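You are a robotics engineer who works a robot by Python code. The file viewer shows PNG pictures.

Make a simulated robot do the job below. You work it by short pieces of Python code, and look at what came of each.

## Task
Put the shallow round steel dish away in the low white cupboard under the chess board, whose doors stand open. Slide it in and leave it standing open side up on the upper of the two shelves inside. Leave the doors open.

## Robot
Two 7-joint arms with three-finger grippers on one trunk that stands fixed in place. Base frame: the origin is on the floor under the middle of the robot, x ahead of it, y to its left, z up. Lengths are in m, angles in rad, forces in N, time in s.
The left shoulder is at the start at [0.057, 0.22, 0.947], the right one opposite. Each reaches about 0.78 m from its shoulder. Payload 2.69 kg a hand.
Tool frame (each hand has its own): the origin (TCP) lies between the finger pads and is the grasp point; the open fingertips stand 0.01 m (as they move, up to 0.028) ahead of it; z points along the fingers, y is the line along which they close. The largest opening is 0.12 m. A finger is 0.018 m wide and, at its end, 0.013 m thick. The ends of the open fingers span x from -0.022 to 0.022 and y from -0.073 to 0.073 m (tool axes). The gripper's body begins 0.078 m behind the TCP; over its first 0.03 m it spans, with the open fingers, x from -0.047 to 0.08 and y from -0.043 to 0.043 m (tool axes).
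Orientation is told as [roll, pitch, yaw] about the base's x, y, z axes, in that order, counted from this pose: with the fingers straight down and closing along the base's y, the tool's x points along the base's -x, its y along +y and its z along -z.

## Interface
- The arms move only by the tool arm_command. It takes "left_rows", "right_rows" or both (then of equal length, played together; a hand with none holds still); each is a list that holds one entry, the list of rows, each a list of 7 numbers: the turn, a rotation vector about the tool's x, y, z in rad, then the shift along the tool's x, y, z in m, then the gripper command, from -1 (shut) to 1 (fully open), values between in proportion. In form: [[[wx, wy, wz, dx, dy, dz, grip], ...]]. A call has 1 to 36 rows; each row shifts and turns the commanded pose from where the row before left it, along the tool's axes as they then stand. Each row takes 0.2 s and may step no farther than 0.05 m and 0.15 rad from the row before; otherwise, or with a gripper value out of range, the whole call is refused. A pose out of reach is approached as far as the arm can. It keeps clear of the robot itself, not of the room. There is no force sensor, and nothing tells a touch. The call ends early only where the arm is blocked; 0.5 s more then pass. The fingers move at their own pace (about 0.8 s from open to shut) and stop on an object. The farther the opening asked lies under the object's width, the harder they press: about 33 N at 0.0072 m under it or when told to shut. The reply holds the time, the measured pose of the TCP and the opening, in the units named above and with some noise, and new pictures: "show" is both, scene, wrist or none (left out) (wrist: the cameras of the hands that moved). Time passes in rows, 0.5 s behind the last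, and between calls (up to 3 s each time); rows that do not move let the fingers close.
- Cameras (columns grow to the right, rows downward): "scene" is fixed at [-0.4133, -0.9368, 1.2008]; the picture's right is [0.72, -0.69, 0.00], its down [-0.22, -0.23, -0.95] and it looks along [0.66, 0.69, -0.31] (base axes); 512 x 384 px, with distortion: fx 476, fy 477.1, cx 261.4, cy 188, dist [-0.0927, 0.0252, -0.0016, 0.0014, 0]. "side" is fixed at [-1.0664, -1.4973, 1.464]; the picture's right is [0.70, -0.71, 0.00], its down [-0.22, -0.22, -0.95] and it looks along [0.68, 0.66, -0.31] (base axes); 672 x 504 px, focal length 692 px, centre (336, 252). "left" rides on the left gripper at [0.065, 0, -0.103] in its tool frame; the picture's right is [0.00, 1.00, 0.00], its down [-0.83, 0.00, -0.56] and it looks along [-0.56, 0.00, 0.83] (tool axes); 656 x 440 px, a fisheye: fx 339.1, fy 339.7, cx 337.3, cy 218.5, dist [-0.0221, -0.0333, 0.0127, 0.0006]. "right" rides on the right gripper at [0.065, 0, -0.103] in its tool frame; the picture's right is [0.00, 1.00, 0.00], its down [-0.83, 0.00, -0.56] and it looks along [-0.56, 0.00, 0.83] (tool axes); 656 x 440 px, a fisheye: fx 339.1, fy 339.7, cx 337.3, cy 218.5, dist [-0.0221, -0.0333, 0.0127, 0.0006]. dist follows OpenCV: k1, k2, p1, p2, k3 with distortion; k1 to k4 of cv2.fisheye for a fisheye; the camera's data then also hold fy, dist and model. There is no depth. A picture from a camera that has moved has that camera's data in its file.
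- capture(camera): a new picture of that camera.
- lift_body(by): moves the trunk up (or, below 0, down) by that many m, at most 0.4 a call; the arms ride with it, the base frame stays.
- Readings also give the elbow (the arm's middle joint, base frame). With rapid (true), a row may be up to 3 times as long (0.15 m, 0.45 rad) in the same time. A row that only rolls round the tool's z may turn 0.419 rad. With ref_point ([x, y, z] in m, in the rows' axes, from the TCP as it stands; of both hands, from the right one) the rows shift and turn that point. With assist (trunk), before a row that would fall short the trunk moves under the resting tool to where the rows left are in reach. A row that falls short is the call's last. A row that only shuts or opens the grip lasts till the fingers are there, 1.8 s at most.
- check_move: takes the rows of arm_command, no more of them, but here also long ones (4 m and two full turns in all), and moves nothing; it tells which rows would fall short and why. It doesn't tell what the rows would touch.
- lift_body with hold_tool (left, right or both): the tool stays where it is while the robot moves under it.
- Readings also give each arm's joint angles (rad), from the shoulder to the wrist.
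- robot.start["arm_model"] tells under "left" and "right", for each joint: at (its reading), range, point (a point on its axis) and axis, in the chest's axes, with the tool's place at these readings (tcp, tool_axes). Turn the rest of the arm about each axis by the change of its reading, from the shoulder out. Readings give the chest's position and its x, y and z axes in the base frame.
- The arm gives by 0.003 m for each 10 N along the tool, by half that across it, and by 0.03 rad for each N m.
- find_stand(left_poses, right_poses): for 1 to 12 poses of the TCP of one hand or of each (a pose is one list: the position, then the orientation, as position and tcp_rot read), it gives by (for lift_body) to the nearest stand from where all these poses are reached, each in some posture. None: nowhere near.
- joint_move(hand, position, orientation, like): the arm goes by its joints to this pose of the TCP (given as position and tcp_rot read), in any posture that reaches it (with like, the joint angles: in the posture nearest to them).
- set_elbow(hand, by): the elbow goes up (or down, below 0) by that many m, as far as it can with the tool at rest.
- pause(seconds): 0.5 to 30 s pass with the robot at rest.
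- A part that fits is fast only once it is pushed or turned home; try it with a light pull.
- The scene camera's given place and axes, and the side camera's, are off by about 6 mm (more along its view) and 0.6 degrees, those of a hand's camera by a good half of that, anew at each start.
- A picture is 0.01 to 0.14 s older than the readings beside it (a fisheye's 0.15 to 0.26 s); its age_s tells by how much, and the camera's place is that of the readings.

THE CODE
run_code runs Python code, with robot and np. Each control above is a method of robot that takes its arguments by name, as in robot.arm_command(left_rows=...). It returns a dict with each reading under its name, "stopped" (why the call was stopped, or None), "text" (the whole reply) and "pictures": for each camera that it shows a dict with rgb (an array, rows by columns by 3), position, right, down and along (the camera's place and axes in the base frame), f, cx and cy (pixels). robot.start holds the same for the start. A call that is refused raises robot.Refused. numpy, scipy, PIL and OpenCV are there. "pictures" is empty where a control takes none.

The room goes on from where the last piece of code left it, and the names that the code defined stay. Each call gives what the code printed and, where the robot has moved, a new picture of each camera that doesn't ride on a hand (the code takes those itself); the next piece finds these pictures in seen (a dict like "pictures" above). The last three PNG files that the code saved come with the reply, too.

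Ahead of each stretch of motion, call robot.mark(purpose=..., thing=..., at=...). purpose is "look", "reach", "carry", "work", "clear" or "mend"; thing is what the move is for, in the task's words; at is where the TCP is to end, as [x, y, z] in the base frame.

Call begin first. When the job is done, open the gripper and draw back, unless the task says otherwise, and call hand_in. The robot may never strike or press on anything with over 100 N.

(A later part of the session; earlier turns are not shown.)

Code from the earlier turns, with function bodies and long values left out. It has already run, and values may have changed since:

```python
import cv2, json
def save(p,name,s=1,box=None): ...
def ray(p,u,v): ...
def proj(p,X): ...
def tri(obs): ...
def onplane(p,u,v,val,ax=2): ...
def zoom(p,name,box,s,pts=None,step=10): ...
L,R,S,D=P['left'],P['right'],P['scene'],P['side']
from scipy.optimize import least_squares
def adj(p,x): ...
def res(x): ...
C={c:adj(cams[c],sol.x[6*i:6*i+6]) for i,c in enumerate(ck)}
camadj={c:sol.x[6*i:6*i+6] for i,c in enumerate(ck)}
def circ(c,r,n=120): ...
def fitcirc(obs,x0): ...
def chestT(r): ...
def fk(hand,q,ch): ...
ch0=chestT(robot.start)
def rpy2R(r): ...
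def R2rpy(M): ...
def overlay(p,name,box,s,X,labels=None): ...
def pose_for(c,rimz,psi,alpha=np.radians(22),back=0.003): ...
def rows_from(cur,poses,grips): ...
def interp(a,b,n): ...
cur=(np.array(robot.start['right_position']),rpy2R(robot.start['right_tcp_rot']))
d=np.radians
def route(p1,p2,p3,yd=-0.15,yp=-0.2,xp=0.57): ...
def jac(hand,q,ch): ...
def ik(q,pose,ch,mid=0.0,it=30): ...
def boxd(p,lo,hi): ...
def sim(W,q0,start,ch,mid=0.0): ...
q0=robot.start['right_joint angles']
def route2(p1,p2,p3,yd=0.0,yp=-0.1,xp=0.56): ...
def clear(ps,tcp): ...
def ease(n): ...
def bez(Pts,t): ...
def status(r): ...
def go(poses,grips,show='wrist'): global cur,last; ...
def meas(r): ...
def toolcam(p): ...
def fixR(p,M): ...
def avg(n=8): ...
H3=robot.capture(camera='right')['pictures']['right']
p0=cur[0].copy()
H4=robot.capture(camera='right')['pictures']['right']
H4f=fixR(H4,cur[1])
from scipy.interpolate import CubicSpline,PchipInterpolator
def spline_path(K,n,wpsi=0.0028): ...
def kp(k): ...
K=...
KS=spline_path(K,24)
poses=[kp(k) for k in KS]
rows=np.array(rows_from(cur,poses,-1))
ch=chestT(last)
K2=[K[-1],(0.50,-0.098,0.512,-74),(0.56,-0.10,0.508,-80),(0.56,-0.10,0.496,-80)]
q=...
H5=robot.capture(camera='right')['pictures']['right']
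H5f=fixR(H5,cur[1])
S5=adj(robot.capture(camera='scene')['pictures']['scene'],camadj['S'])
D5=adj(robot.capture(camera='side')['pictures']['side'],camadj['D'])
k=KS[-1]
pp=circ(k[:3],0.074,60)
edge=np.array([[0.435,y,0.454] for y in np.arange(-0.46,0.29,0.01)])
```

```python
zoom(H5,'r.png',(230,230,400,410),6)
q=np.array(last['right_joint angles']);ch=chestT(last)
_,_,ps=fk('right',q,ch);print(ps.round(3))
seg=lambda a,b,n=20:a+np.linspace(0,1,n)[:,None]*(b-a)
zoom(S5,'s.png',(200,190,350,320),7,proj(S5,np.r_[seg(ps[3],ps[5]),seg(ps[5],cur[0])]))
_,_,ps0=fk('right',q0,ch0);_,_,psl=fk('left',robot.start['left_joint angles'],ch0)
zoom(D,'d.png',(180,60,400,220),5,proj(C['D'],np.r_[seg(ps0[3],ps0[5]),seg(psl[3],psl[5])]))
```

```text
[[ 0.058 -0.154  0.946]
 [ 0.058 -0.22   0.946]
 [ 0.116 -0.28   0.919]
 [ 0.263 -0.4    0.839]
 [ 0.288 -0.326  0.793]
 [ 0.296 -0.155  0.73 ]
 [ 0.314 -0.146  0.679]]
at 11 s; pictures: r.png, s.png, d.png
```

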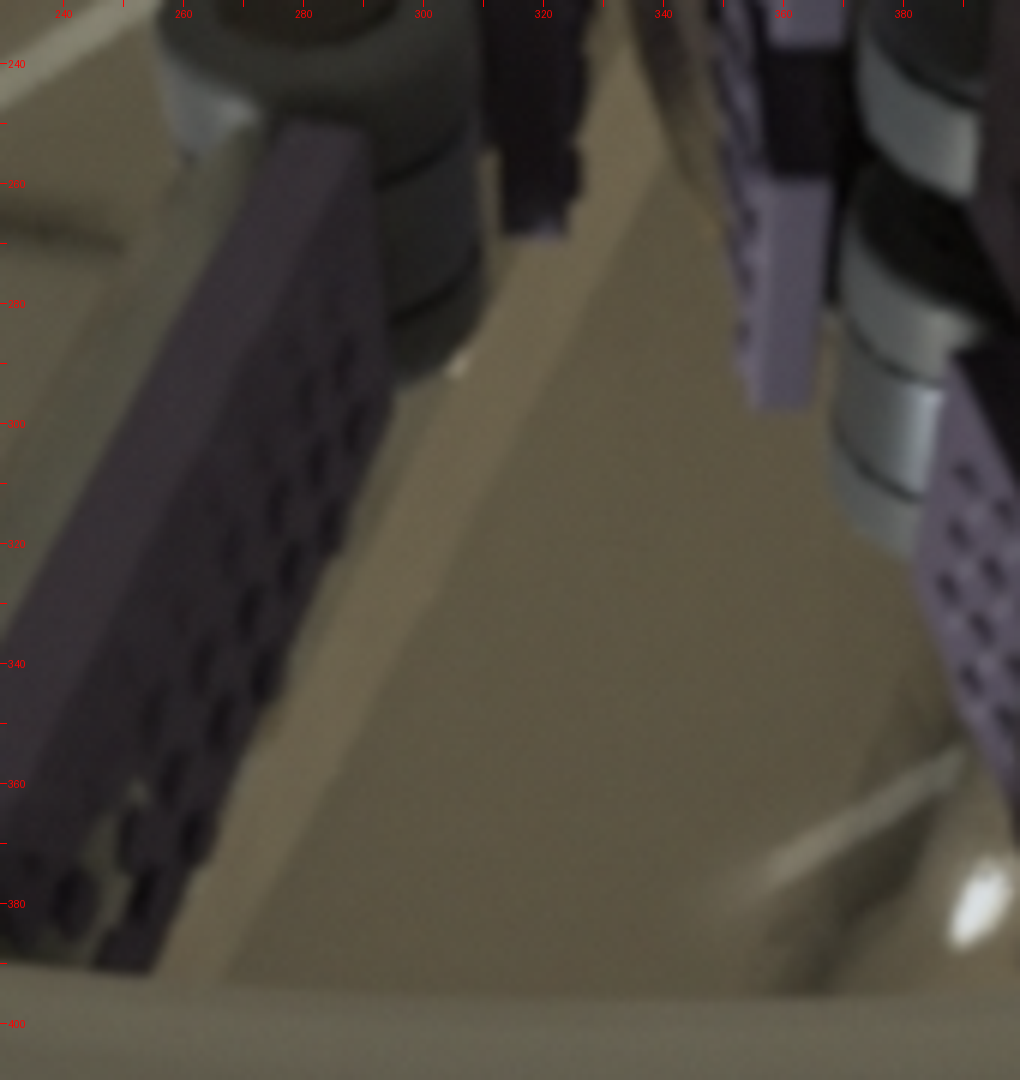

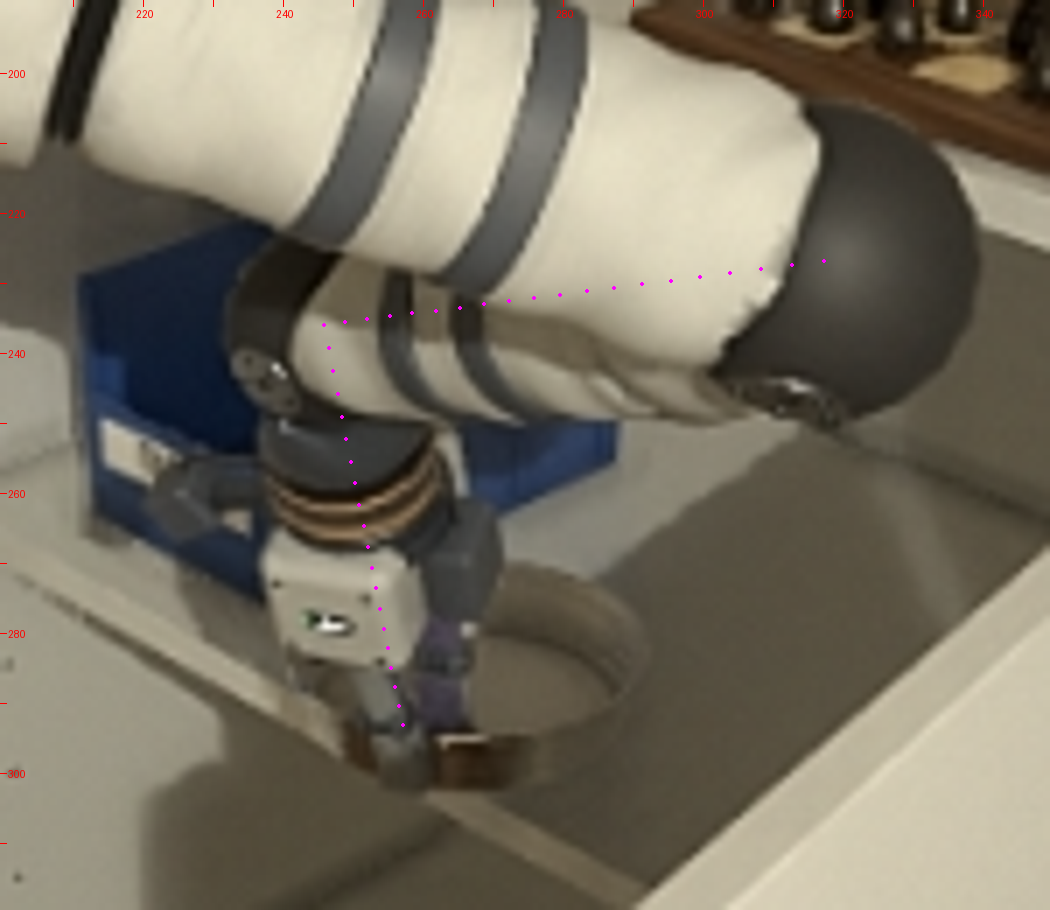

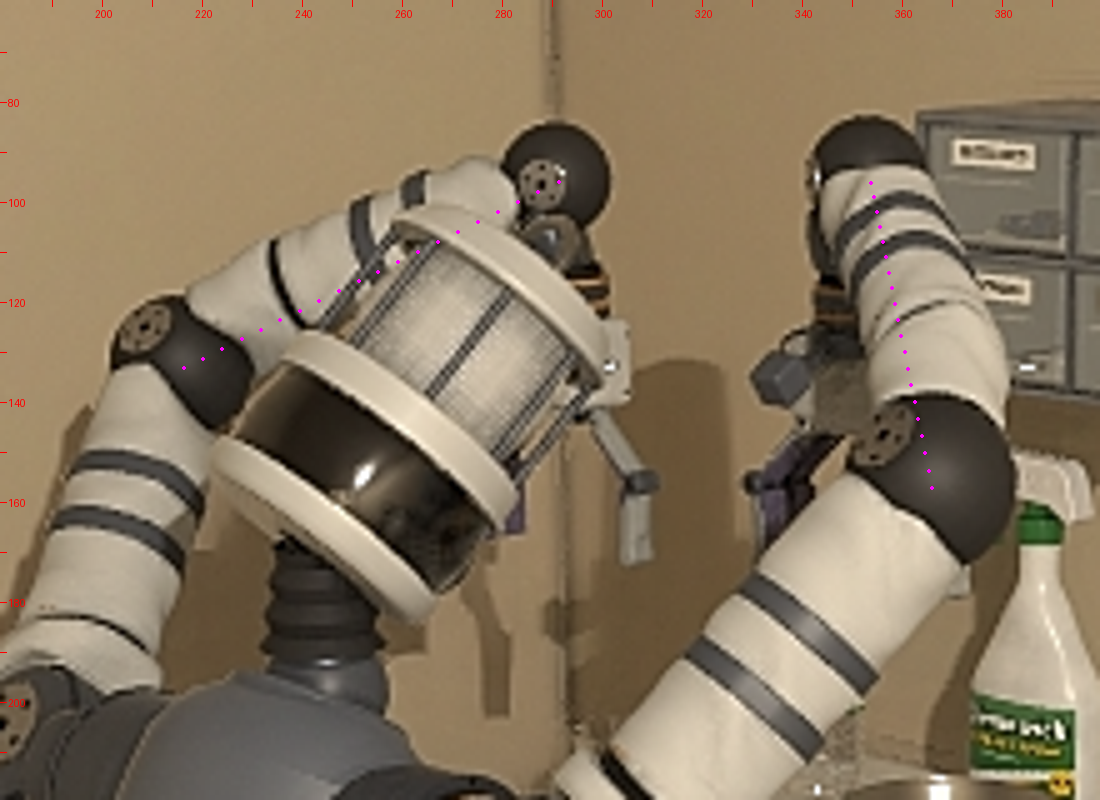

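```python
def clear2(ps,tcp):
    a5=(ps[5]-ps[4])/np.linalg.norm(ps[5]-ps[4]);fa=seg(ps[4]-0.03*a5,ps[5]);top=([0.423,-0.488,0.783],[0.82,0.304,0.803]);door=([0.0,-0.56,0.0],[0.82,-0.47,0.803])
    return 'fore %.3f wrist %.3f elb-top %.3f elb-door %.3f'%(boxd(fa,*top).min(),boxd(ps[5],*top),boxd(ps[3],*top),boxd(ps[3],*door))
def lower(q,pose,dz):
    q=np.array(q);z0=fk('right',q,ch)[2][3][2]
    for i in range(400):
        p,M,ps,J=jac('right',q,ch)
        if ps[3][2]<=z0+dz:break
        n=np.linalg.svd(J)[2][-1]
        if fk('right',q+0.01*n,ch)[2][3][2]>ps[3][2]:n=-n
        q,e,_=ik(q+0.01*n,pose,ch,0,5)
    return q
for dz in [0,-0.06,-0.10,-0.14]:
  for psiF in [-70,-80]:
    qq,_,_=ik(q,cur,ch);qq=lower(qq,cur,dz);ps=fk('right',qq,ch)[2];print('dz',dz,psiF,qq.round(2),ps[3].round(2),clear2(ps,cur[0]))
    a=cur
    for k in [(0.57,-0.10,0.508,psiF),(0.57,-0.10,0.494,psiF)]:
        b=kp(k)
        for pz in interp(a,b,8): qq,e,ps=ik(qq,pz,ch,0.02)
        a=b;print('   ',qq.round(2),ps[3].round(2),clear2(ps,b[0]))
# shelf edge fit
obs=[(H5f,[(339,258),(321,290),(302,329),(285,359),(266,392)]),(C['L'],[(110,100),(160,87.5),(200,81.5),(250,76),(300,72.5),(350,72.3),(400,74.5)]),(C['R'],[(200,80.5),(250,75.3),(300,73),(420,75.5),(460,80),(500,86.5)]),(S5,[(266,302.7),(280,310.5),(291,316.7),(220,276.5),(240,287.7)])]
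def f(x):
    Lp=np.c_[np.full(1500,x[0]),np.linspace(-0.5,0.3,1500),np.full(1500,x[1])];r=[]
    for p,uvs in obs:
        qv=proj(p,Lp);r+=[np.min(np.linalg.norm(qv-uv,axis=1)) for uv in uvs]
    return np.array(r)
s=least_squares(f,[0.435,0.454],diff_step=1e-3);print(s.x,f(s.x).round(1))
```

```text
dz 0 -70 [ 1.64  0.75  1.22  2.1  -2.61 -1.06  2.81] [ 0.26 -0.4   0.84] fore 0.133 wrist 0.139 elb-top 0.164 elb-door 0.080
    [ 1.68  0.57  1.33  1.56 -2.28 -0.87  2.52] [ 0.29 -0.36  0.84] fore 0.046 wrist 0.068 elb-top 0.134 elb-door 0.120
    [ 1.65  0.56  1.34  1.52 -2.3  -0.85  2.51] [ 0.29 -0.35  0.83] fore 0.055 wrist 0.082 elb-top 0.133 elb-door 0.122
dz 0 -80 [ 1.64  0.75  1.22  2.1  -2.61 -1.06  2.81] [ 0.26 -0.4   0.84] fore 0.133 wrist 0.139 elb-top 0.164 elb-door 0.080
    [ 1.64  0.52  1.39  1.57 -2.36 -1.    2.74] [ 0.3  -0.34  0.83] fore 0.052 wrist 0.068 elb-top 0.129 elb-door 0.131
    [ 1.6   0.51  1.39  1.53 -2.39 -0.98  2.73] [ 0.29 -0.34  0.82] fore 0.061 wrist 0.082 elb-top 0.130 elb-door 0.134
dz -0.06 -70 [ 1.23  0.78  1.7   2.1  -2.64 -1.22  2.51] [ 0.21 -0.41  0.78] fore 0.139 wrist 0.139 elb-top 0.213 elb-door 0.065
    [ 1.41  0.58  1.72  1.56 -2.39 -1.05  2.32] [ 0.26 -0.36  0.79] fore 0.062 wrist 0.068 elb-top 0.160 elb-door 0.112
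    [ 1.43  0.57  1.65  1.52 -2.39 -0.99  2.34] [ 0.27 -0.35  0.79] fore 0.071 wrist 0.082 elb-top 0.156 elb-door 0.116
dz -0.06 -80 [ 1.23  0.78  1.7   2.1  -2.64 -1.22  2.51] [ 0.21 -0.41  0.78] fore 0.139 wrist 0.139 elb-top 0.213 elb-door 0.065
    [ 1.38  0.52  1.76  1.57 -2.49 -1.16  2.53] [ 0.26 -0.34  0.78] fore 0.066 wrist 0.068 elb-top 0.159 elb-door 0.129
    [ 1.4   0.51  1.69  1.53 -2.49 -1.1   2.56] [ 0.27 -0.34  0.78] fore 0.076 wrist 0.082 elb-top 0.155 elb-door 0.132
dz -0.1 -70 [ 0.94  0.72  2.04  2.1  -2.69 -1.33  2.3 ] [ 0.17 -0.39  0.74] fore 0.139 wrist 0.139 elb-top 0.258 elb-door 0.078
    [ 1.23  0.54  1.99  1.56 -2.48 -1.16  2.17] [ 0.24 -0.35  0.76] fore 0.067 wrist 0.068 elb-top 0.184 elb-door 0.122
    [ 1.3   0.55  1.86  1.52 -2.45 -1.07  2.23] [ 0.25 -0.35  0.77] fore 0.078 wrist 0.082 elb-top 0.174 elb-door 0.121
dz -0.1 -80 [ 0.94  0.72  2.04  2.1  -2.69 -1.33  2.3 ] [ 0.17 -0.39  0.74] fore 0.139 wrist 0.139 elb-top 0.258 elb-door 0.078
    [ 1.21  0.47  2.01  1.57 -2.6  -1.25  2.38] [ 0.24 -0.33  0.75] fore 0.068 wrist 0.068 elb-top 0.186 elb-door 0.140
    [ 1.27  0.49  1.89  1.53 -2.56 -1.17  2.45] [ 0.25 -0.33  0.76] fore 0.081 wrist 0.082 elb-top 0.175 elb-door 0.137
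dz -0.14 -70 [ 0.69  0.57  2.35  2.1  -2.78 -1.43  2.04] [ 0.12 -0.36  0.7 ] fore 0.139 wrist 0.139 elb-top 0.311 elb-door 0.110
    [ 1.08  0.46  2.23  1.56 -2.59 -1.25  2.03] [ 0.22 -0.33  0.73] fore 0.068 wrist 0.068 elb-top 0.211 elb-door 0.140
    [ 1.17  0.51  2.05  1.52 -2.53 -1.15  2.12] [ 0.23 -0.34  0.74] fore 0.081 wrist 0.082 elb-top 0.194 elb-door 0.130
dz -0.14 -80 [ 0.69  0.57  2.35  2.1  -2.78 -1.43  2.04] [ 0.12 -0.36  0.7 ] fore 0.139 wrist 0.139 elb-top 0.311 elb-door 0.110
    [ 1.06  0.39  2.24  1.57 -2.71 -1.33  2.22] [ 0.22 -0.31  0.72] fore 0.068 wrist 0.068 elb-top 0.215 elb-door 0.160
    [ 1.15  0.44  2.07  1.53 -2.64 -1.24  2.33] [ 0.23 -0.32  0.73] fore 0.082 wrist 0.082 elb-top 0.196 elb-door 0.148
[0.43310151 0.45439972] [0.6 0.6 0.9 0.2 1.  1.2 0.6 0.3 0.2 0.5 0.2 1.  0.1 0.3 0.1 0.4 0.1 0.9
 0.3 0.3 0.4 0.2 0.2]
at 11 s; pictures: none, as the robot has not moved
```

```python
dp=[onplane(C['R'],*uv,0.80) for uv in [(90,116),(76,70),(66,10)]];print('door inner top edge',dp,[onplane(C['S'],*uv,0.80) for uv in [(383,237),(330,283.5),(280,328)]])
assert dp[1][1]<-0.475
r=robot.set_elbow(hand='right',by=-0.08);last=r;status(r)
ch=chestT(last);q=np.array(last['right_joint angles'])
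K2=[K[-1],(0.50,-0.097,0.511,-71),(0.55,-0.10,0.506,-76),(0.565,-0.10,0.503,-77)]
KS2=spline_path(K2,8);poses=[kp(k) for k in KS2]
print(robot.check_move(right_rows=[rows_from(cur,poses,-1)])['text'])
qq=q
for b in poses:
    qq,e,ps=ik(qq,b,ch,0.05);print(b[0].round(3),qq.round(2),ps[3].round(2),clear2(ps,b[0]))
```

```text
door inner top edge [array([ 0.3994, -0.4722,  0.8   ]), array([ 0.3278, -0.4856,  0.8   ]), array([ 0.2327, -0.4973,  0.8   ])] [array([ 0.3914, -0.4711,  0.8   ]), array([ 0.162 , -0.5129,  0.8   ]), array([ 0.0097, -0.5423,  0.8   ])]
stopped None t 12.8
right_position [0.3685, -0.1175, 0.524]
right_tcp_rot [0.384, -0.004, -1.122]
right_opening 0.0071
right_joint angles [1.068, 0.754, 1.883, 2.098, -2.67, -1.281, 2.4]
right_elbow [0.1882, -0.3988, 0.7585]
chest position [0.0399, 0.0005, 0.9572]
left_position [0.3851, 0.1312, 1.0527]
every row is in reach
[ 0.377 -0.118  0.523] [ 1.09  0.75  1.87  2.07 -2.65 -1.26  2.41] [ 0.19 -0.4   0.76] fore 0.133 wrist 0.133 elb-top 0.232 elb-door 0.072
[ 0.39 -0.12  0.52] [ 1.12  0.73  1.86  2.02 -2.64 -1.25  2.42] [ 0.2  -0.39  0.76] fore 0.123 wrist 0.123 elb-top 0.225 elb-door 0.076
[ 0.41  -0.121  0.517] [ 1.16  0.7   1.86  1.94 -2.61 -1.23  2.42] [ 0.21 -0.39  0.76] fore 0.109 wrist 0.109 elb-top 0.215 elb-door 0.082
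[ 0.432 -0.121  0.514] [ 1.2   0.67  1.85  1.86 -2.59 -1.21  2.43] [ 0.22 -0.38  0.76] fore 0.095 wrist 0.095 elb-top 0.204 elb-door 0.092
[ 0.454 -0.12   0.511] [ 1.24  0.62  1.85  1.76 -2.56 -1.2   2.44] [ 0.23 -0.37  0.76] fore 0.083 wrist 0.083 elb-top 0.192 elb-door 0.103
[ 0.473 -0.118  0.51 ] [ 1.28  0.58  1.83  1.68 -2.54 -1.18  2.45] [ 0.24 -0.36  0.77] fore 0.075 wrist 0.075 elb-top 0.181 elb-door 0.113
[ 0.487 -0.117  0.507] [ 1.31  0.55  1.82  1.61 -2.51 -1.15  2.45] [ 0.25 -0.35  0.77] fore 0.073 wrist 0.073 elb-top 0.172 elb-door 0.121
[ 0.494 -0.116  0.506] [ 1.34  0.54  1.79  1.57 -2.5  -1.14  2.45] [ 0.26 -0.35  0.77] fore 0.072 wrist 0.074 elb-top 0.167 elb-door 0.124
at 13 s; pictures: scene, side
```

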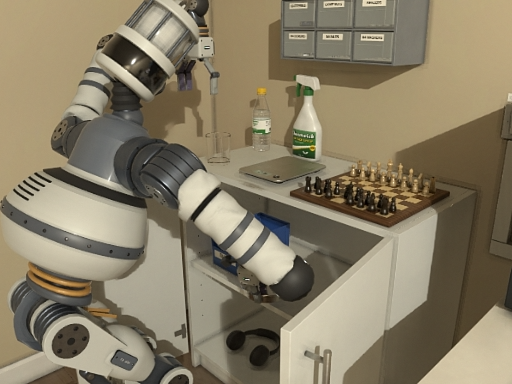

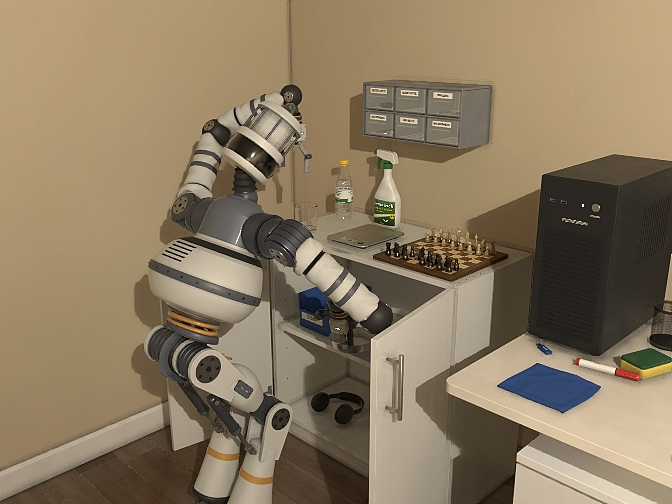

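```python
KS2=list(spline_path([K[-1],(0.50,-0.097,0.512,-71),(0.55,-0.10,0.507,-76),(0.565,-0.10,0.502,-77)],8))+[np.array([0.565,-0.10,0.498,-77]),np.array([0.565,-0.10,0.4955,-77])]
poses=[kp(k) for k in KS2]
robot.mark(purpose='carry',thing='shallow round steel dish',at=[float(v) for v in poses[-1][0]])
r=go(poses,-1)
H6=robot.capture(camera='right')['pictures']['right'];H6f=fixR(H6,cur[1])
S6=adj(robot.capture(camera='scene')['pictures']['scene'],camadj['S'])
k=KS2[-1];pp=circ(k[:3],0.074,60)
zoom(H6,'r.png',(0,0,656,440),2,proj(H6f,np.r_[pp,edge]),step=20)
zoom(S6,'s.png',(200,170,400,340),5.5,proj(S6,np.r_[pp,edge]))
```

```text
stopped None t 15.1
right_position [0.4927, -0.1177, 0.499]
right_tcp_rot [0.384, -0.001, -1.347]
right_opening 0.0071
right_joint angles [1.206, 0.497, 1.963, 1.552, -2.581, -1.183, 2.353]
right_elbow [0.2373, -0.336, 0.7486]
chest position [0.0398, 0.0005, 0.9577]
left_position [0.3851, 0.1312, 1.0527]
cmd [ 0.4938 -0.1164  0.4983] [ 0.384  0.    -1.344]
at 15 s; pictures: scene, side, r.png, s.png
```

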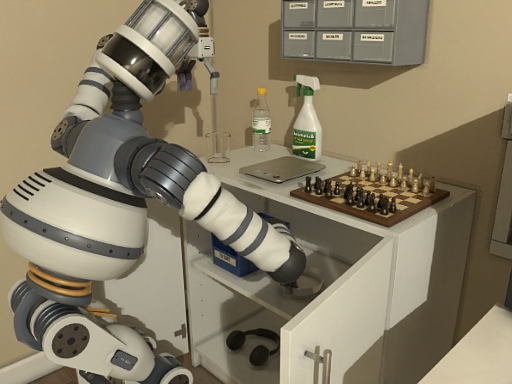

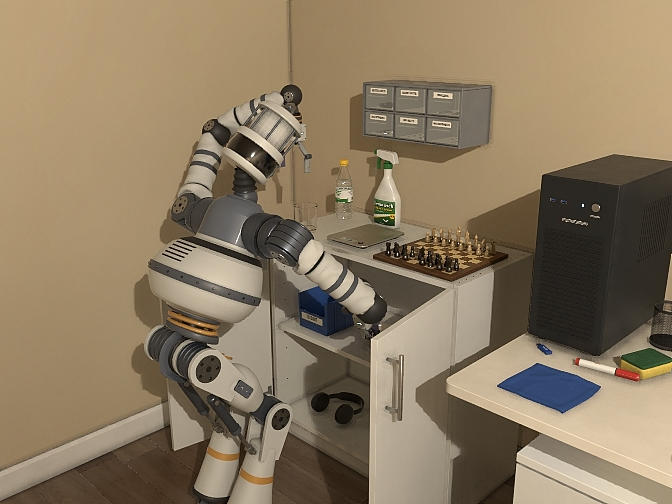

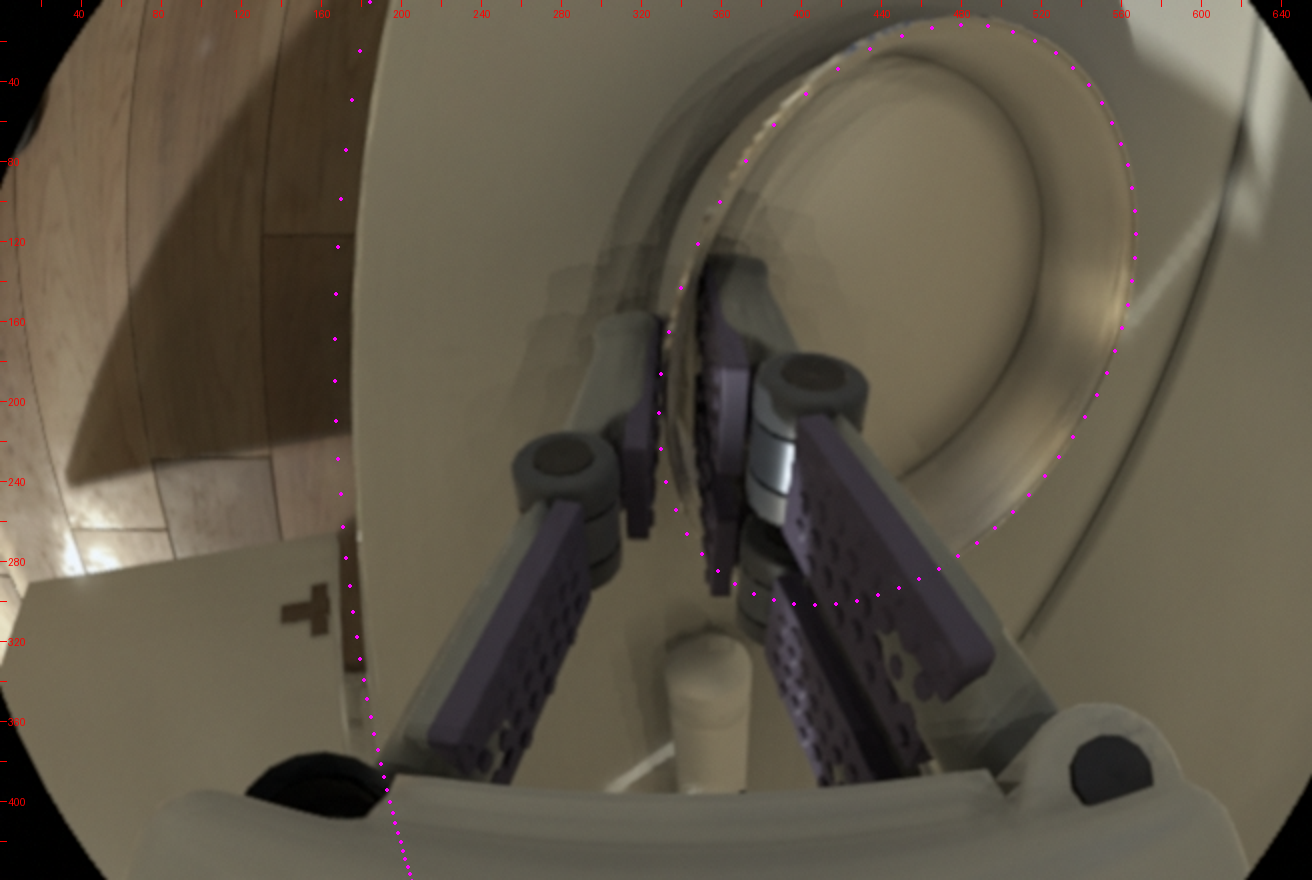

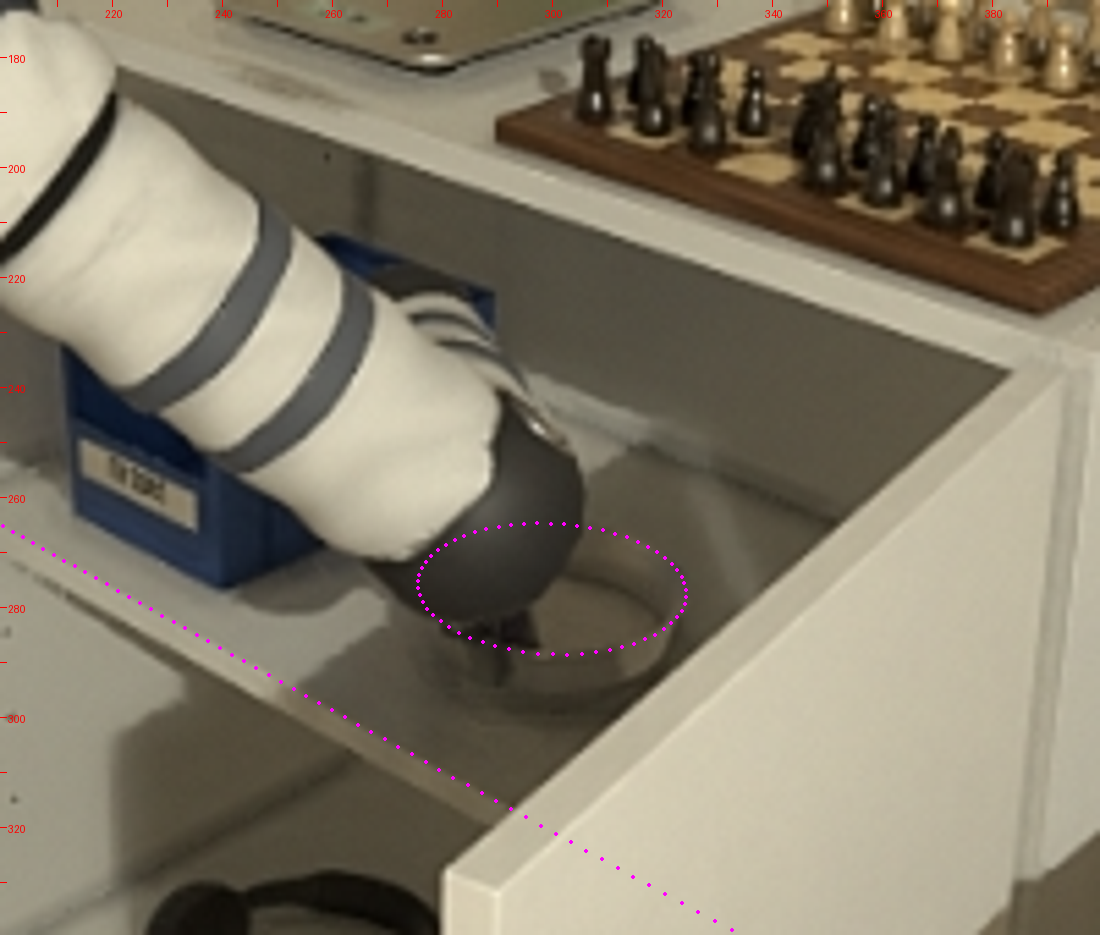

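```python
g=cv2.GaussianBlur(H6['rgb'].astype(float).sum(2),(0,0),0.8)
e6=[]
for v in [10,40,70,100,130,160,190,205]:
    gr=np.diff(g[v-2:v+3,165:205].mean(0));i=np.argmax(gr);e6.append((165+i+0.5,v))
print(e6)
def fit_edge(obs):
    def f(x):
        Lp=np.c_[np.full(6000,x[0]),np.linspace(-0.5,0.3,6000),np.full(6000,x[1])];r=[]
        for p,uvs in obs:
            qv=proj(p,Lp);r+=[np.min(np.linalg.norm(qv-uv,axis=1)) for uv in uvs]
        return np.array(r)
    s=least_squares(f,[0.435,0.452],diff_step=1e-3);print(s.x.round(4),f(s.x).round(1))
fit_edge([obs[0],(H6f,e6)]);fit_edge([(H5,obs[0][1]),(H6,e6)]);fit_edge(obs+[(H6f,e6)])
for H,nm in [(H3,'grasp'),(H4,'lift'),(H5,'mouth'),(H6,'set')]: print(nm,H['position'],H['right'],H['along'])
zoom(H6,'r.png',(260,0,600,300),3.4);zoom(H3,'r0.png',(260,0,600,300),3.4)
```

```text
[(np.float64(192.5), 10), (np.float64(186.5), 40), (np.float64(182.5), 70), (np.float64(179.5), 100), (np.float64(177.5), 130), (np.float64(175.5), 160), (np.float64(175.5), 190), (np.float64(175.5), 205)]
[0.4385 0.4474] [0.6 0.6 0.9 0.  1.  0.7 0.1 0.3 0.4 0.6 0.1 0.2 0.1]
[0.4372 0.4498] [0.5 0.6 0.8 0.  0.9 0.7 0.1 0.2 0.3 0.4 0.4 0.2 0.4]
[0.4383 0.4471] [1.  0.2 1.2 0.3 0.7 0.3 2.3 2.  2.  2.4 1.7 0.8 1.8 2.  1.8 2.2 1.7 0.7
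 0.4 0.4 0.3 0.8 0.9 1.1 0.5 0.7 0.9 1.  0.3 0.5 0.4]
grasp [ 0.5014 -0.1005  0.9591] [0.2358 0.8977 0.3722] [ 0.6185  0.1568 -0.77  ]
lift [ 0.4823 -0.099   0.9981] [0.2381 0.8991 0.3672] [ 0.6162  0.1524 -0.7727]
mouth [ 0.3063 -0.0774  0.6205] [0.8333 0.4095 0.3713] [ 0.5217 -0.3608 -0.773 ]
set [ 0.4425 -0.0622  0.5924] [0.9018 0.2109 0.3772] [ 0.4319 -0.4742 -0.7673]
at 15 s; pictures: r.png, r0.png
```

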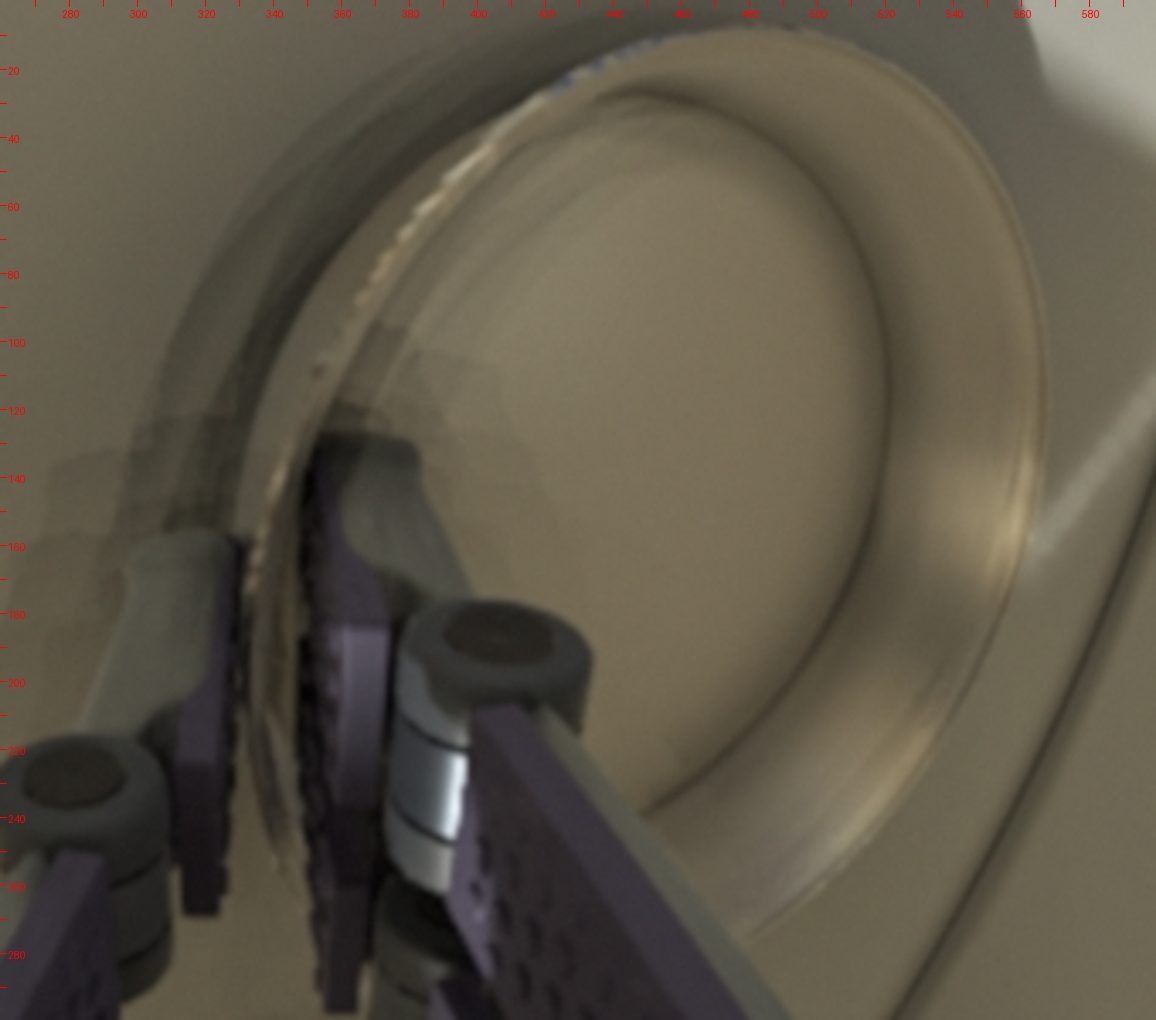

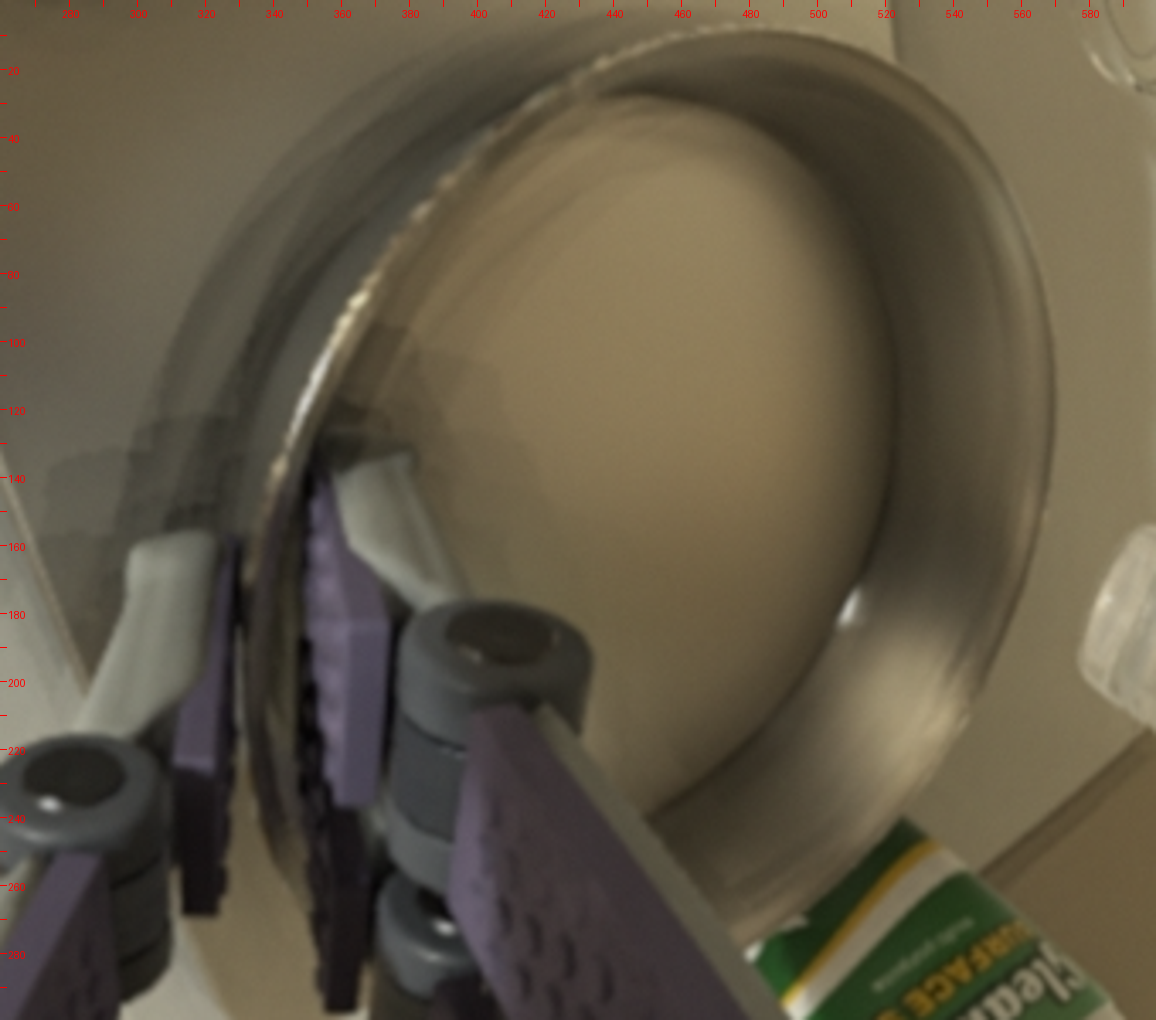

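```python
ch=chestT(last);q=np.array(last['right_joint angles'])
setp=kp([0.565,-0.10,0.494,-77]);ps_=d(-77);e=np.array([-np.sin(ps_),np.cos(ps_),0]);Z=np.array([0,0,1.])
KR=np.array([(0,0,22,-77),(-0.007,0.016,28,-77),(-0.017,0.036,35,-77),(-0.04,0.052,37,-76),(-0.10,0.062,33,-72),(-0.17,0.066,28,-64)],float)
def rp(k): return setp[0]+k[0]*e+k[1]*Z, rpy2R([d(k[2]),0,d(k[3])])
tt=np.array([0,2,4,5.5,7.5,11]);fR=PchipInterpolator(tt,KR)
ret=[rp(fR(t)) for t in range(1,12)]
gr=[-0.45]*6+[0.0,0.4,0.8,1,1]
print(robot.check_move(right_rows=[rows_from(cur,[setp]+ret,[-1]+gr)])['text'])
qq=q;dishc=np.array([0.565,-0.10,0.496])
for b,g_ in zip(ret,gr):
    qq,er,ps=ik(qq,b,ch,0.05);o=(g_+1)*0.03
    tips=np.array([b[0]+b[1]@[x,y,0.028] for x,y in [(0.022,o),(-0.022,o),(0,o),(0,-o),(0,-o-0.013)]])
    rad=np.linalg.norm(tips[:,:2]-dishc[:2],axis=1)
    print(b[0].round(3),qq.round(2),ps[3].round(2),clear2(ps,b[0]),'tips r',rad.round(3),'dz',(tips[:,2]-dishc[2]).round(3))
```

```text
every row is in reach
[ 0.491 -0.117  0.504] [ 1.21  0.54  1.93  1.61 -2.62 -1.15  2.41] [ 0.23 -0.35  0.75] fore 0.082 wrist 0.082 elb-top 0.191 elb-door 0.124 tips r [0.054 0.054 0.05  0.079 0.091] dz [-0.01  -0.01  -0.01  -0.024 -0.03 ]
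[ 0.487 -0.118  0.513] [ 1.2   0.58  1.91  1.69 -2.68 -1.13  2.47] [ 0.23 -0.36  0.76] fore 0.084 wrist 0.084 elb-top 0.195 elb-door 0.113 tips r [0.057 0.057 0.052 0.082 0.093] dz [-0.    -0.    -0.    -0.016 -0.022]
[ 0.483 -0.119  0.522] [ 1.18  0.62  1.89  1.76 -2.76 -1.12  2.54] [ 0.22 -0.37  0.76] fore 0.091 wrist 0.091 elb-top 0.202 elb-door 0.103 tips r [0.06  0.06  0.055 0.083 0.095] dz [ 0.011  0.011  0.011 -0.006 -0.013]
[ 0.477 -0.12   0.533] [ 1.16  0.66  1.89  1.84 -2.83 -1.11  2.59] [ 0.21 -0.38  0.76] fore 0.098 wrist 0.098 elb-top 0.210 elb-door 0.094 tips r [0.064 0.064 0.061 0.088 0.098] dz [ 0.023  0.023  0.023  0.004 -0.003]
[ 0.464 -0.123  0.544] [ 1.15  0.71  1.87  1.93 -2.86 -1.13  2.63] [ 0.21 -0.39  0.76] fore 0.107 wrist 0.107 elb-top 0.216 elb-door 0.081 tips r [0.077 0.077 0.074 0.1   0.111] dz [0.036 0.036 0.036 0.016 0.008]
[ 0.442 -0.128  0.552] [ 1.15  0.77  1.84  2.03 -2.86 -1.15  2.66] [ 0.2  -0.4   0.77] fore 0.120 wrist 0.120 elb-top 0.223 elb-door 0.067 tips r [0.099 0.098 0.096 0.122 0.133] dz [0.043 0.043 0.043 0.024 0.016]
[ 0.41  -0.136  0.557] [ 1.13  0.84  1.83  2.15 -2.85 -1.18  2.65] [ 0.19 -0.42  0.78] fore 0.138 wrist 0.138 elb-top 0.234 elb-door 0.052 tips r [0.122 0.118 0.118 0.168 0.179] dz [0.055 0.055 0.055 0.021 0.014]
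[ 0.385 -0.142  0.56 ] [ 1.12  0.9   1.81  2.23 -2.84 -1.19  2.63] [ 0.18 -0.43  0.79] fore 0.154 wrist 0.154 elb-top 0.244 elb-door 0.040 tips r [0.14  0.134 0.135 0.206 0.217] dz [0.062 0.062 0.062 0.018 0.011]
[ 0.363 -0.147  0.561] [ 1.1   0.95  1.8   2.29 -2.82 -1.2   2.62] [ 0.17 -0.44  0.79] fore 0.168 wrist 0.168 elb-top 0.252 elb-door 0.030 tips r [0.154 0.145 0.148 0.24  0.251] dz [0.069 0.069 0.069 0.014 0.007]
[ 0.344 -0.151  0.562] [ 1.09  0.99  1.78  2.34 -2.82 -1.19  2.59] [ 0.16 -0.45  0.8 ] fore 0.180 wrist 0.180 elb-top 0.260 elb-door 0.022 tips r [0.17  0.159 0.163 0.265 0.277] dz [0.071 0.071 0.071 0.013 0.006]
[ 0.328 -0.155  0.563] [ 1.08  1.03  1.76  2.38 -2.81 -1.18  2.56] [ 0.16 -0.45  0.8 ] fore 0.190 wrist 0.190 elb-top 0.266 elb-door 0.016 tips r [0.187 0.174 0.179 0.282 0.293] dz [0.07  0.07  0.07  0.014 0.008]
at 15 s; pictures: scene, side
```

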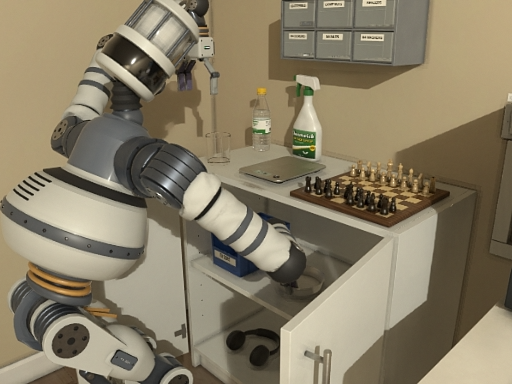

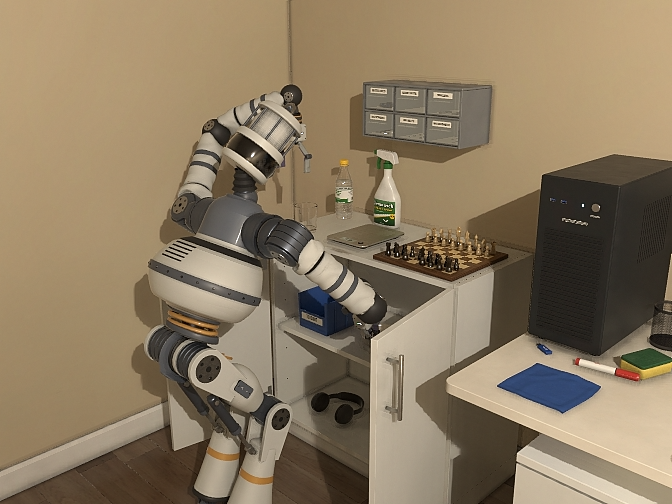

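```python
KR=np.array([(0,0,0,22,-77),(-0.007,-0.0015,0.016,27,-77),(-0.016,-0.002,0.036,32,-77),(-0.038,0.008,0.050,32,-77),(-0.085,0.045,0.056,27,-76),(-0.135,0.085,0.056,20,-74)],float)
def rp(k): return setp[0]+k[:3], rpy2R([d(k[3]),0,d(k[4])])
tt=np.array([0,2,4,5.5,7.5,11]);fR=PchipInterpolator(tt,KR)
ret=[rp(fR(t)) for t in range(1,12)]
gr=[-0.45]*6+[0.0,0.4,0.8,1,1]
print(robot.check_move(right_rows=[rows_from(cur,[setp]+ret,[-1]+gr)])['text'])
for mid in [0,0.1]:
  qq=q
  for b,g_ in zip(ret,gr):
    qq,er,ps=ik(qq,b,ch,mid);o=(g_+1)*0.03
    tips=np.array([b[0]+b[1]@[x,y,0.028] for x,y in [(0.022,o),(-0.022,o),(0,-o)]])
    rad=np.linalg.norm(tips[:,:2]-dishc[:2],axis=1)
    print(b[0].round(3),qq.round(2),ps[3].round(2),clear2(ps,b[0]),'r',rad.round(3),'dz',(tips[:,2]-dishc[2]).round(3))
```

```text
every row is in reach
[ 0.49  -0.117  0.504] [ 1.19  0.53  1.96  1.61 -2.62 -1.17  2.38] [ 0.23 -0.34  0.75] fore 0.081 wrist 0.081 elb-top 0.194 elb-door 0.126 r [0.054 0.055 0.08 ] dz [-0.01  -0.01  -0.024]
[ 0.487 -0.118  0.513] [ 1.17  0.56  1.97  1.68 -2.67 -1.16  2.42] [ 0.23 -0.35  0.75] fore 0.081 wrist 0.081 elb-top 0.200 elb-door 0.118 r [0.057 0.057 0.082] dz [-0.001 -0.001 -0.016]
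[ 0.483 -0.118  0.523] [ 1.14  0.59  1.97  1.75 -2.73 -1.16  2.46] [ 0.22 -0.36  0.75] fore 0.085 wrist 0.085 elb-top 0.207 elb-door 0.109 r [0.06  0.06  0.084] dz [ 0.011  0.011 -0.006]
[ 0.478 -0.118  0.533] [ 1.13  0.62  1.97  1.82 -2.77 -1.17  2.49] [ 0.21 -0.37  0.75] fore 0.087 wrist 0.087 elb-top 0.212 elb-door 0.103 r [0.065 0.064 0.088] dz [0.022 0.022 0.004]
[ 0.465 -0.113  0.543] [ 1.12  0.63  1.97  1.89 -2.79 -1.23  2.52] [ 0.21 -0.37  0.75] fore 0.090 wrist 0.090 elb-top 0.215 elb-door 0.100 r [0.079 0.073 0.1  ] dz [0.032 0.032 0.015]
[ 0.445 -0.101  0.549] [ 1.1   0.62  1.96  1.96 -2.81 -1.3   2.56] [ 0.21 -0.37  0.75] fore 0.101 wrist 0.101 elb-top 0.218 elb-door 0.103 r [0.101 0.088 0.119] dz [0.038 0.038 0.021]
[ 0.42  -0.08   0.552] [ 1.1   0.57  1.94  2.01 -2.8  -1.41  2.58] [ 0.21 -0.35  0.74] fore 0.112 wrist 0.112 elb-top 0.216 elb-door 0.116 r [0.123 0.102 0.159] dz [0.046 0.046 0.017]
[ 0.4   -0.064  0.553] [ 1.1   0.52  1.92  2.03 -2.79 -1.48  2.6 ] [ 0.21 -0.34  0.73] fore 0.121 wrist 0.121 elb-top 0.215 elb-door 0.129 r [0.14  0.114 0.192] dz [0.05  0.05  0.013]
[ 0.383 -0.051  0.553] [ 1.1   0.48  1.9   2.04 -2.78 -1.54  2.62] [ 0.22 -0.33  0.73] fore 0.129 wrist 0.129 elb-top 0.215 elb-door 0.140 r [0.155 0.125 0.222] dz [0.053 0.053 0.009]
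[ 0.369 -0.04   0.553] [ 1.09  0.44  1.89  2.05 -2.77 -1.59  2.63] [ 0.22 -0.32  0.72] fore 0.135 wrist 0.135 elb-top 0.214 elb-door 0.150 r [0.17  0.138 0.244] dz [0.053 0.053 0.009]
[ 0.359 -0.031  0.553] [ 1.09  0.41  1.88  2.05 -2.75 -1.63  2.63] [ 0.22 -0.31  0.72] fore 0.139 wrist 0.139 elb-top 0.214 elb-door 0.159 r [0.184 0.152 0.257] dz [0.051 0.051 0.01 ]
[ 0.49  -0.117  0.504] [ 1.23  0.54  1.9   1.61 -2.6  -1.15  2.42] [ 0.24 -0.35  0.76] fore 0.081 wrist 0.081 elb-top 0.186 elb-door 0.123 r [0.054 0.055 0.08 ] dz [-0.01  -0.01  -0.024]
[ 0.487 -0.118  0.513] [ 1.25  0.58  1.85  1.68 -2.64 -1.13  2.49] [ 0.24 -0.36  0.76] fore 0.081 wrist 0.081 elb-top 0.187 elb-door 0.113 r [0.057 0.057 0.082] dz [-0.001 -0.001 -0.016]
[ 0.483 -0.118  0.523] [ 1.25  0.62  1.83  1.75 -2.7  -1.12  2.56] [ 0.23 -0.37  0.77] fore 0.085 wrist 0.085 elb-top 0.190 elb-door 0.103 r [0.06  0.06  0.084] dz [ 0.011  0.011 -0.006]
[ 0.478 -0.118  0.533] [ 1.25  0.65  1.81  1.82 -2.74 -1.13  2.61] [ 0.23 -0.37  0.77] fore 0.087 wrist 0.087 elb-top 0.193 elb-door 0.096 r [0.065 0.064 0.088] dz [0.022 0.022 0.004]
[ 0.465 -0.113  0.543] [ 1.26  0.66  1.8   1.89 -2.75 -1.18  2.65] [ 0.23 -0.38  0.77] fore 0.090 wrist 0.090 elb-top 0.193 elb-door 0.092 r [0.079 0.073 0.1  ] dz [0.032 0.032 0.015]
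[ 0.445 -0.101  0.549] [ 1.25  0.65  1.78  1.96 -2.77 -1.25  2.69] [ 0.23 -0.38  0.77] fore 0.101 wrist 0.101 elb-top 0.194 elb-door 0.095 r [0.101 0.088 0.119] dz [0.038 0.038 0.021]
[ 0.42  -0.08   0.552] [ 1.26  0.6   1.75  2.01 -2.75 -1.35  2.73] [ 0.24 -0.36  0.77] fore 0.112 wrist 0.112 elb-top 0.188 elb-door 0.108 r [0.123 0.102 0.159] dz [0.046 0.046 0.017]
[ 0.4   -0.064  0.553] [ 1.27  0.56  1.72  2.03 -2.72 -1.42  2.75] [ 0.24 -0.35  0.76] fore 0.121 wrist 0.121 elb-top 0.182 elb-door 0.120 r [0.14  0.114 0.192] dz [0.05  0.05  0.013]
[ 0.383 -0.051  0.553] [ 1.28  0.52  1.7   2.04 -2.7  -1.47  2.78] [ 0.25 -0.34  0.76] fore 0.129 wrist 0.129 elb-top 0.178 elb-door 0.131 r [0.155 0.125 0.222] dz [0.053 0.053 0.009]
[ 0.369 -0.04   0.553] [ 1.29  0.48  1.68  2.05 -2.67 -1.51  2.81] [ 0.25 -0.33  0.76] fore 0.135 wrist 0.135 elb-top 0.173 elb-door 0.141 r [0.17  0.138 0.244] dz [0.053 0.053 0.009]
[ 0.359 -0.031  0.553] [ 1.31  0.45  1.66  2.05 -2.63 -1.54  2.82] [ 0.26 -0.32  0.76] fore 0.139 wrist 0.139 elb-top 0.168 elb-door 0.149 r [0.184 0.152 0.257] dz [0.051 0.051 0.01 ]
at 15 s; pictures: scene, side
```

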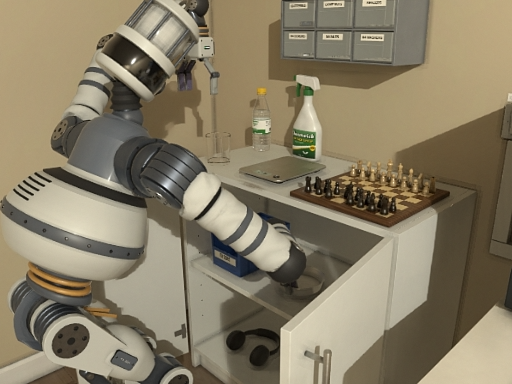

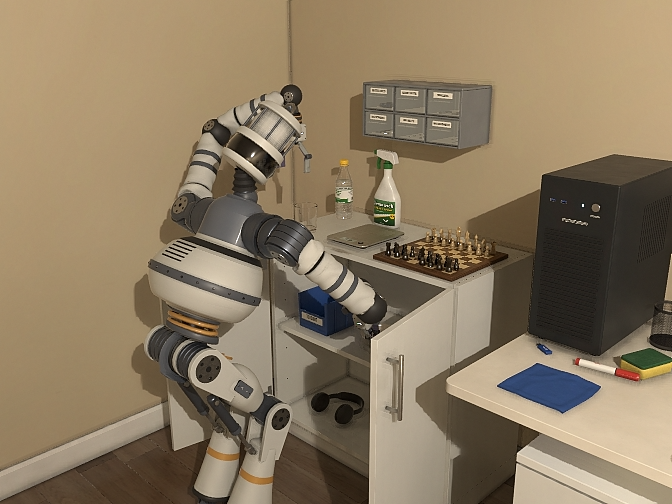

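```python
r=go([setp],-1,show='none')
robot.mark(purpose='clear',thing='shallow round steel dish',at=[float(v) for v in ret[-1][0]])
r=go([setp],-0.45)
H7=robot.capture(camera='right')['pictures']['right']
zoom(H7,'r.png',(0,0,656,440),2,proj(fixR(H7,cur[1]),pp),step=20)
```

```text
stopped None t 15.6
right_position [0.494, -0.1162, 0.4976]
right_tcp_rot [0.384, -0.002, -1.347]
right_opening 0.0071
right_joint angles [1.204, 0.497, 1.963, 1.548, -2.583, -1.182, 2.353]
right_elbow [0.2373, -0.336, 0.7486]
chest position [0.0398, 0.0005, 0.9577]
left_position [0.3852, 0.1312, 1.0527]
cmd [ 0.4938 -0.1164  0.4968] [ 0.384  0.    -1.344]
stopped None t 16.4
right_position [0.494, -0.1162, 0.4973]
right_tcp_rot [0.384, -0.001, -1.348]
right_opening 0.0333
right_joint angles [1.206, 0.496, 1.962, 1.546, -2.583, -1.18, 2.353]
right_elbow [0.2373, -0.336, 0.7486]
chest position [0.0391, 0.0004, 0.9571]
left_position [0.385, 0.1312, 1.0527]
cmd [ 0.4938 -0.1164  0.4968] [ 0.384  0.    -1.344]
at 16 s; pictures: scene, side, r.png
```

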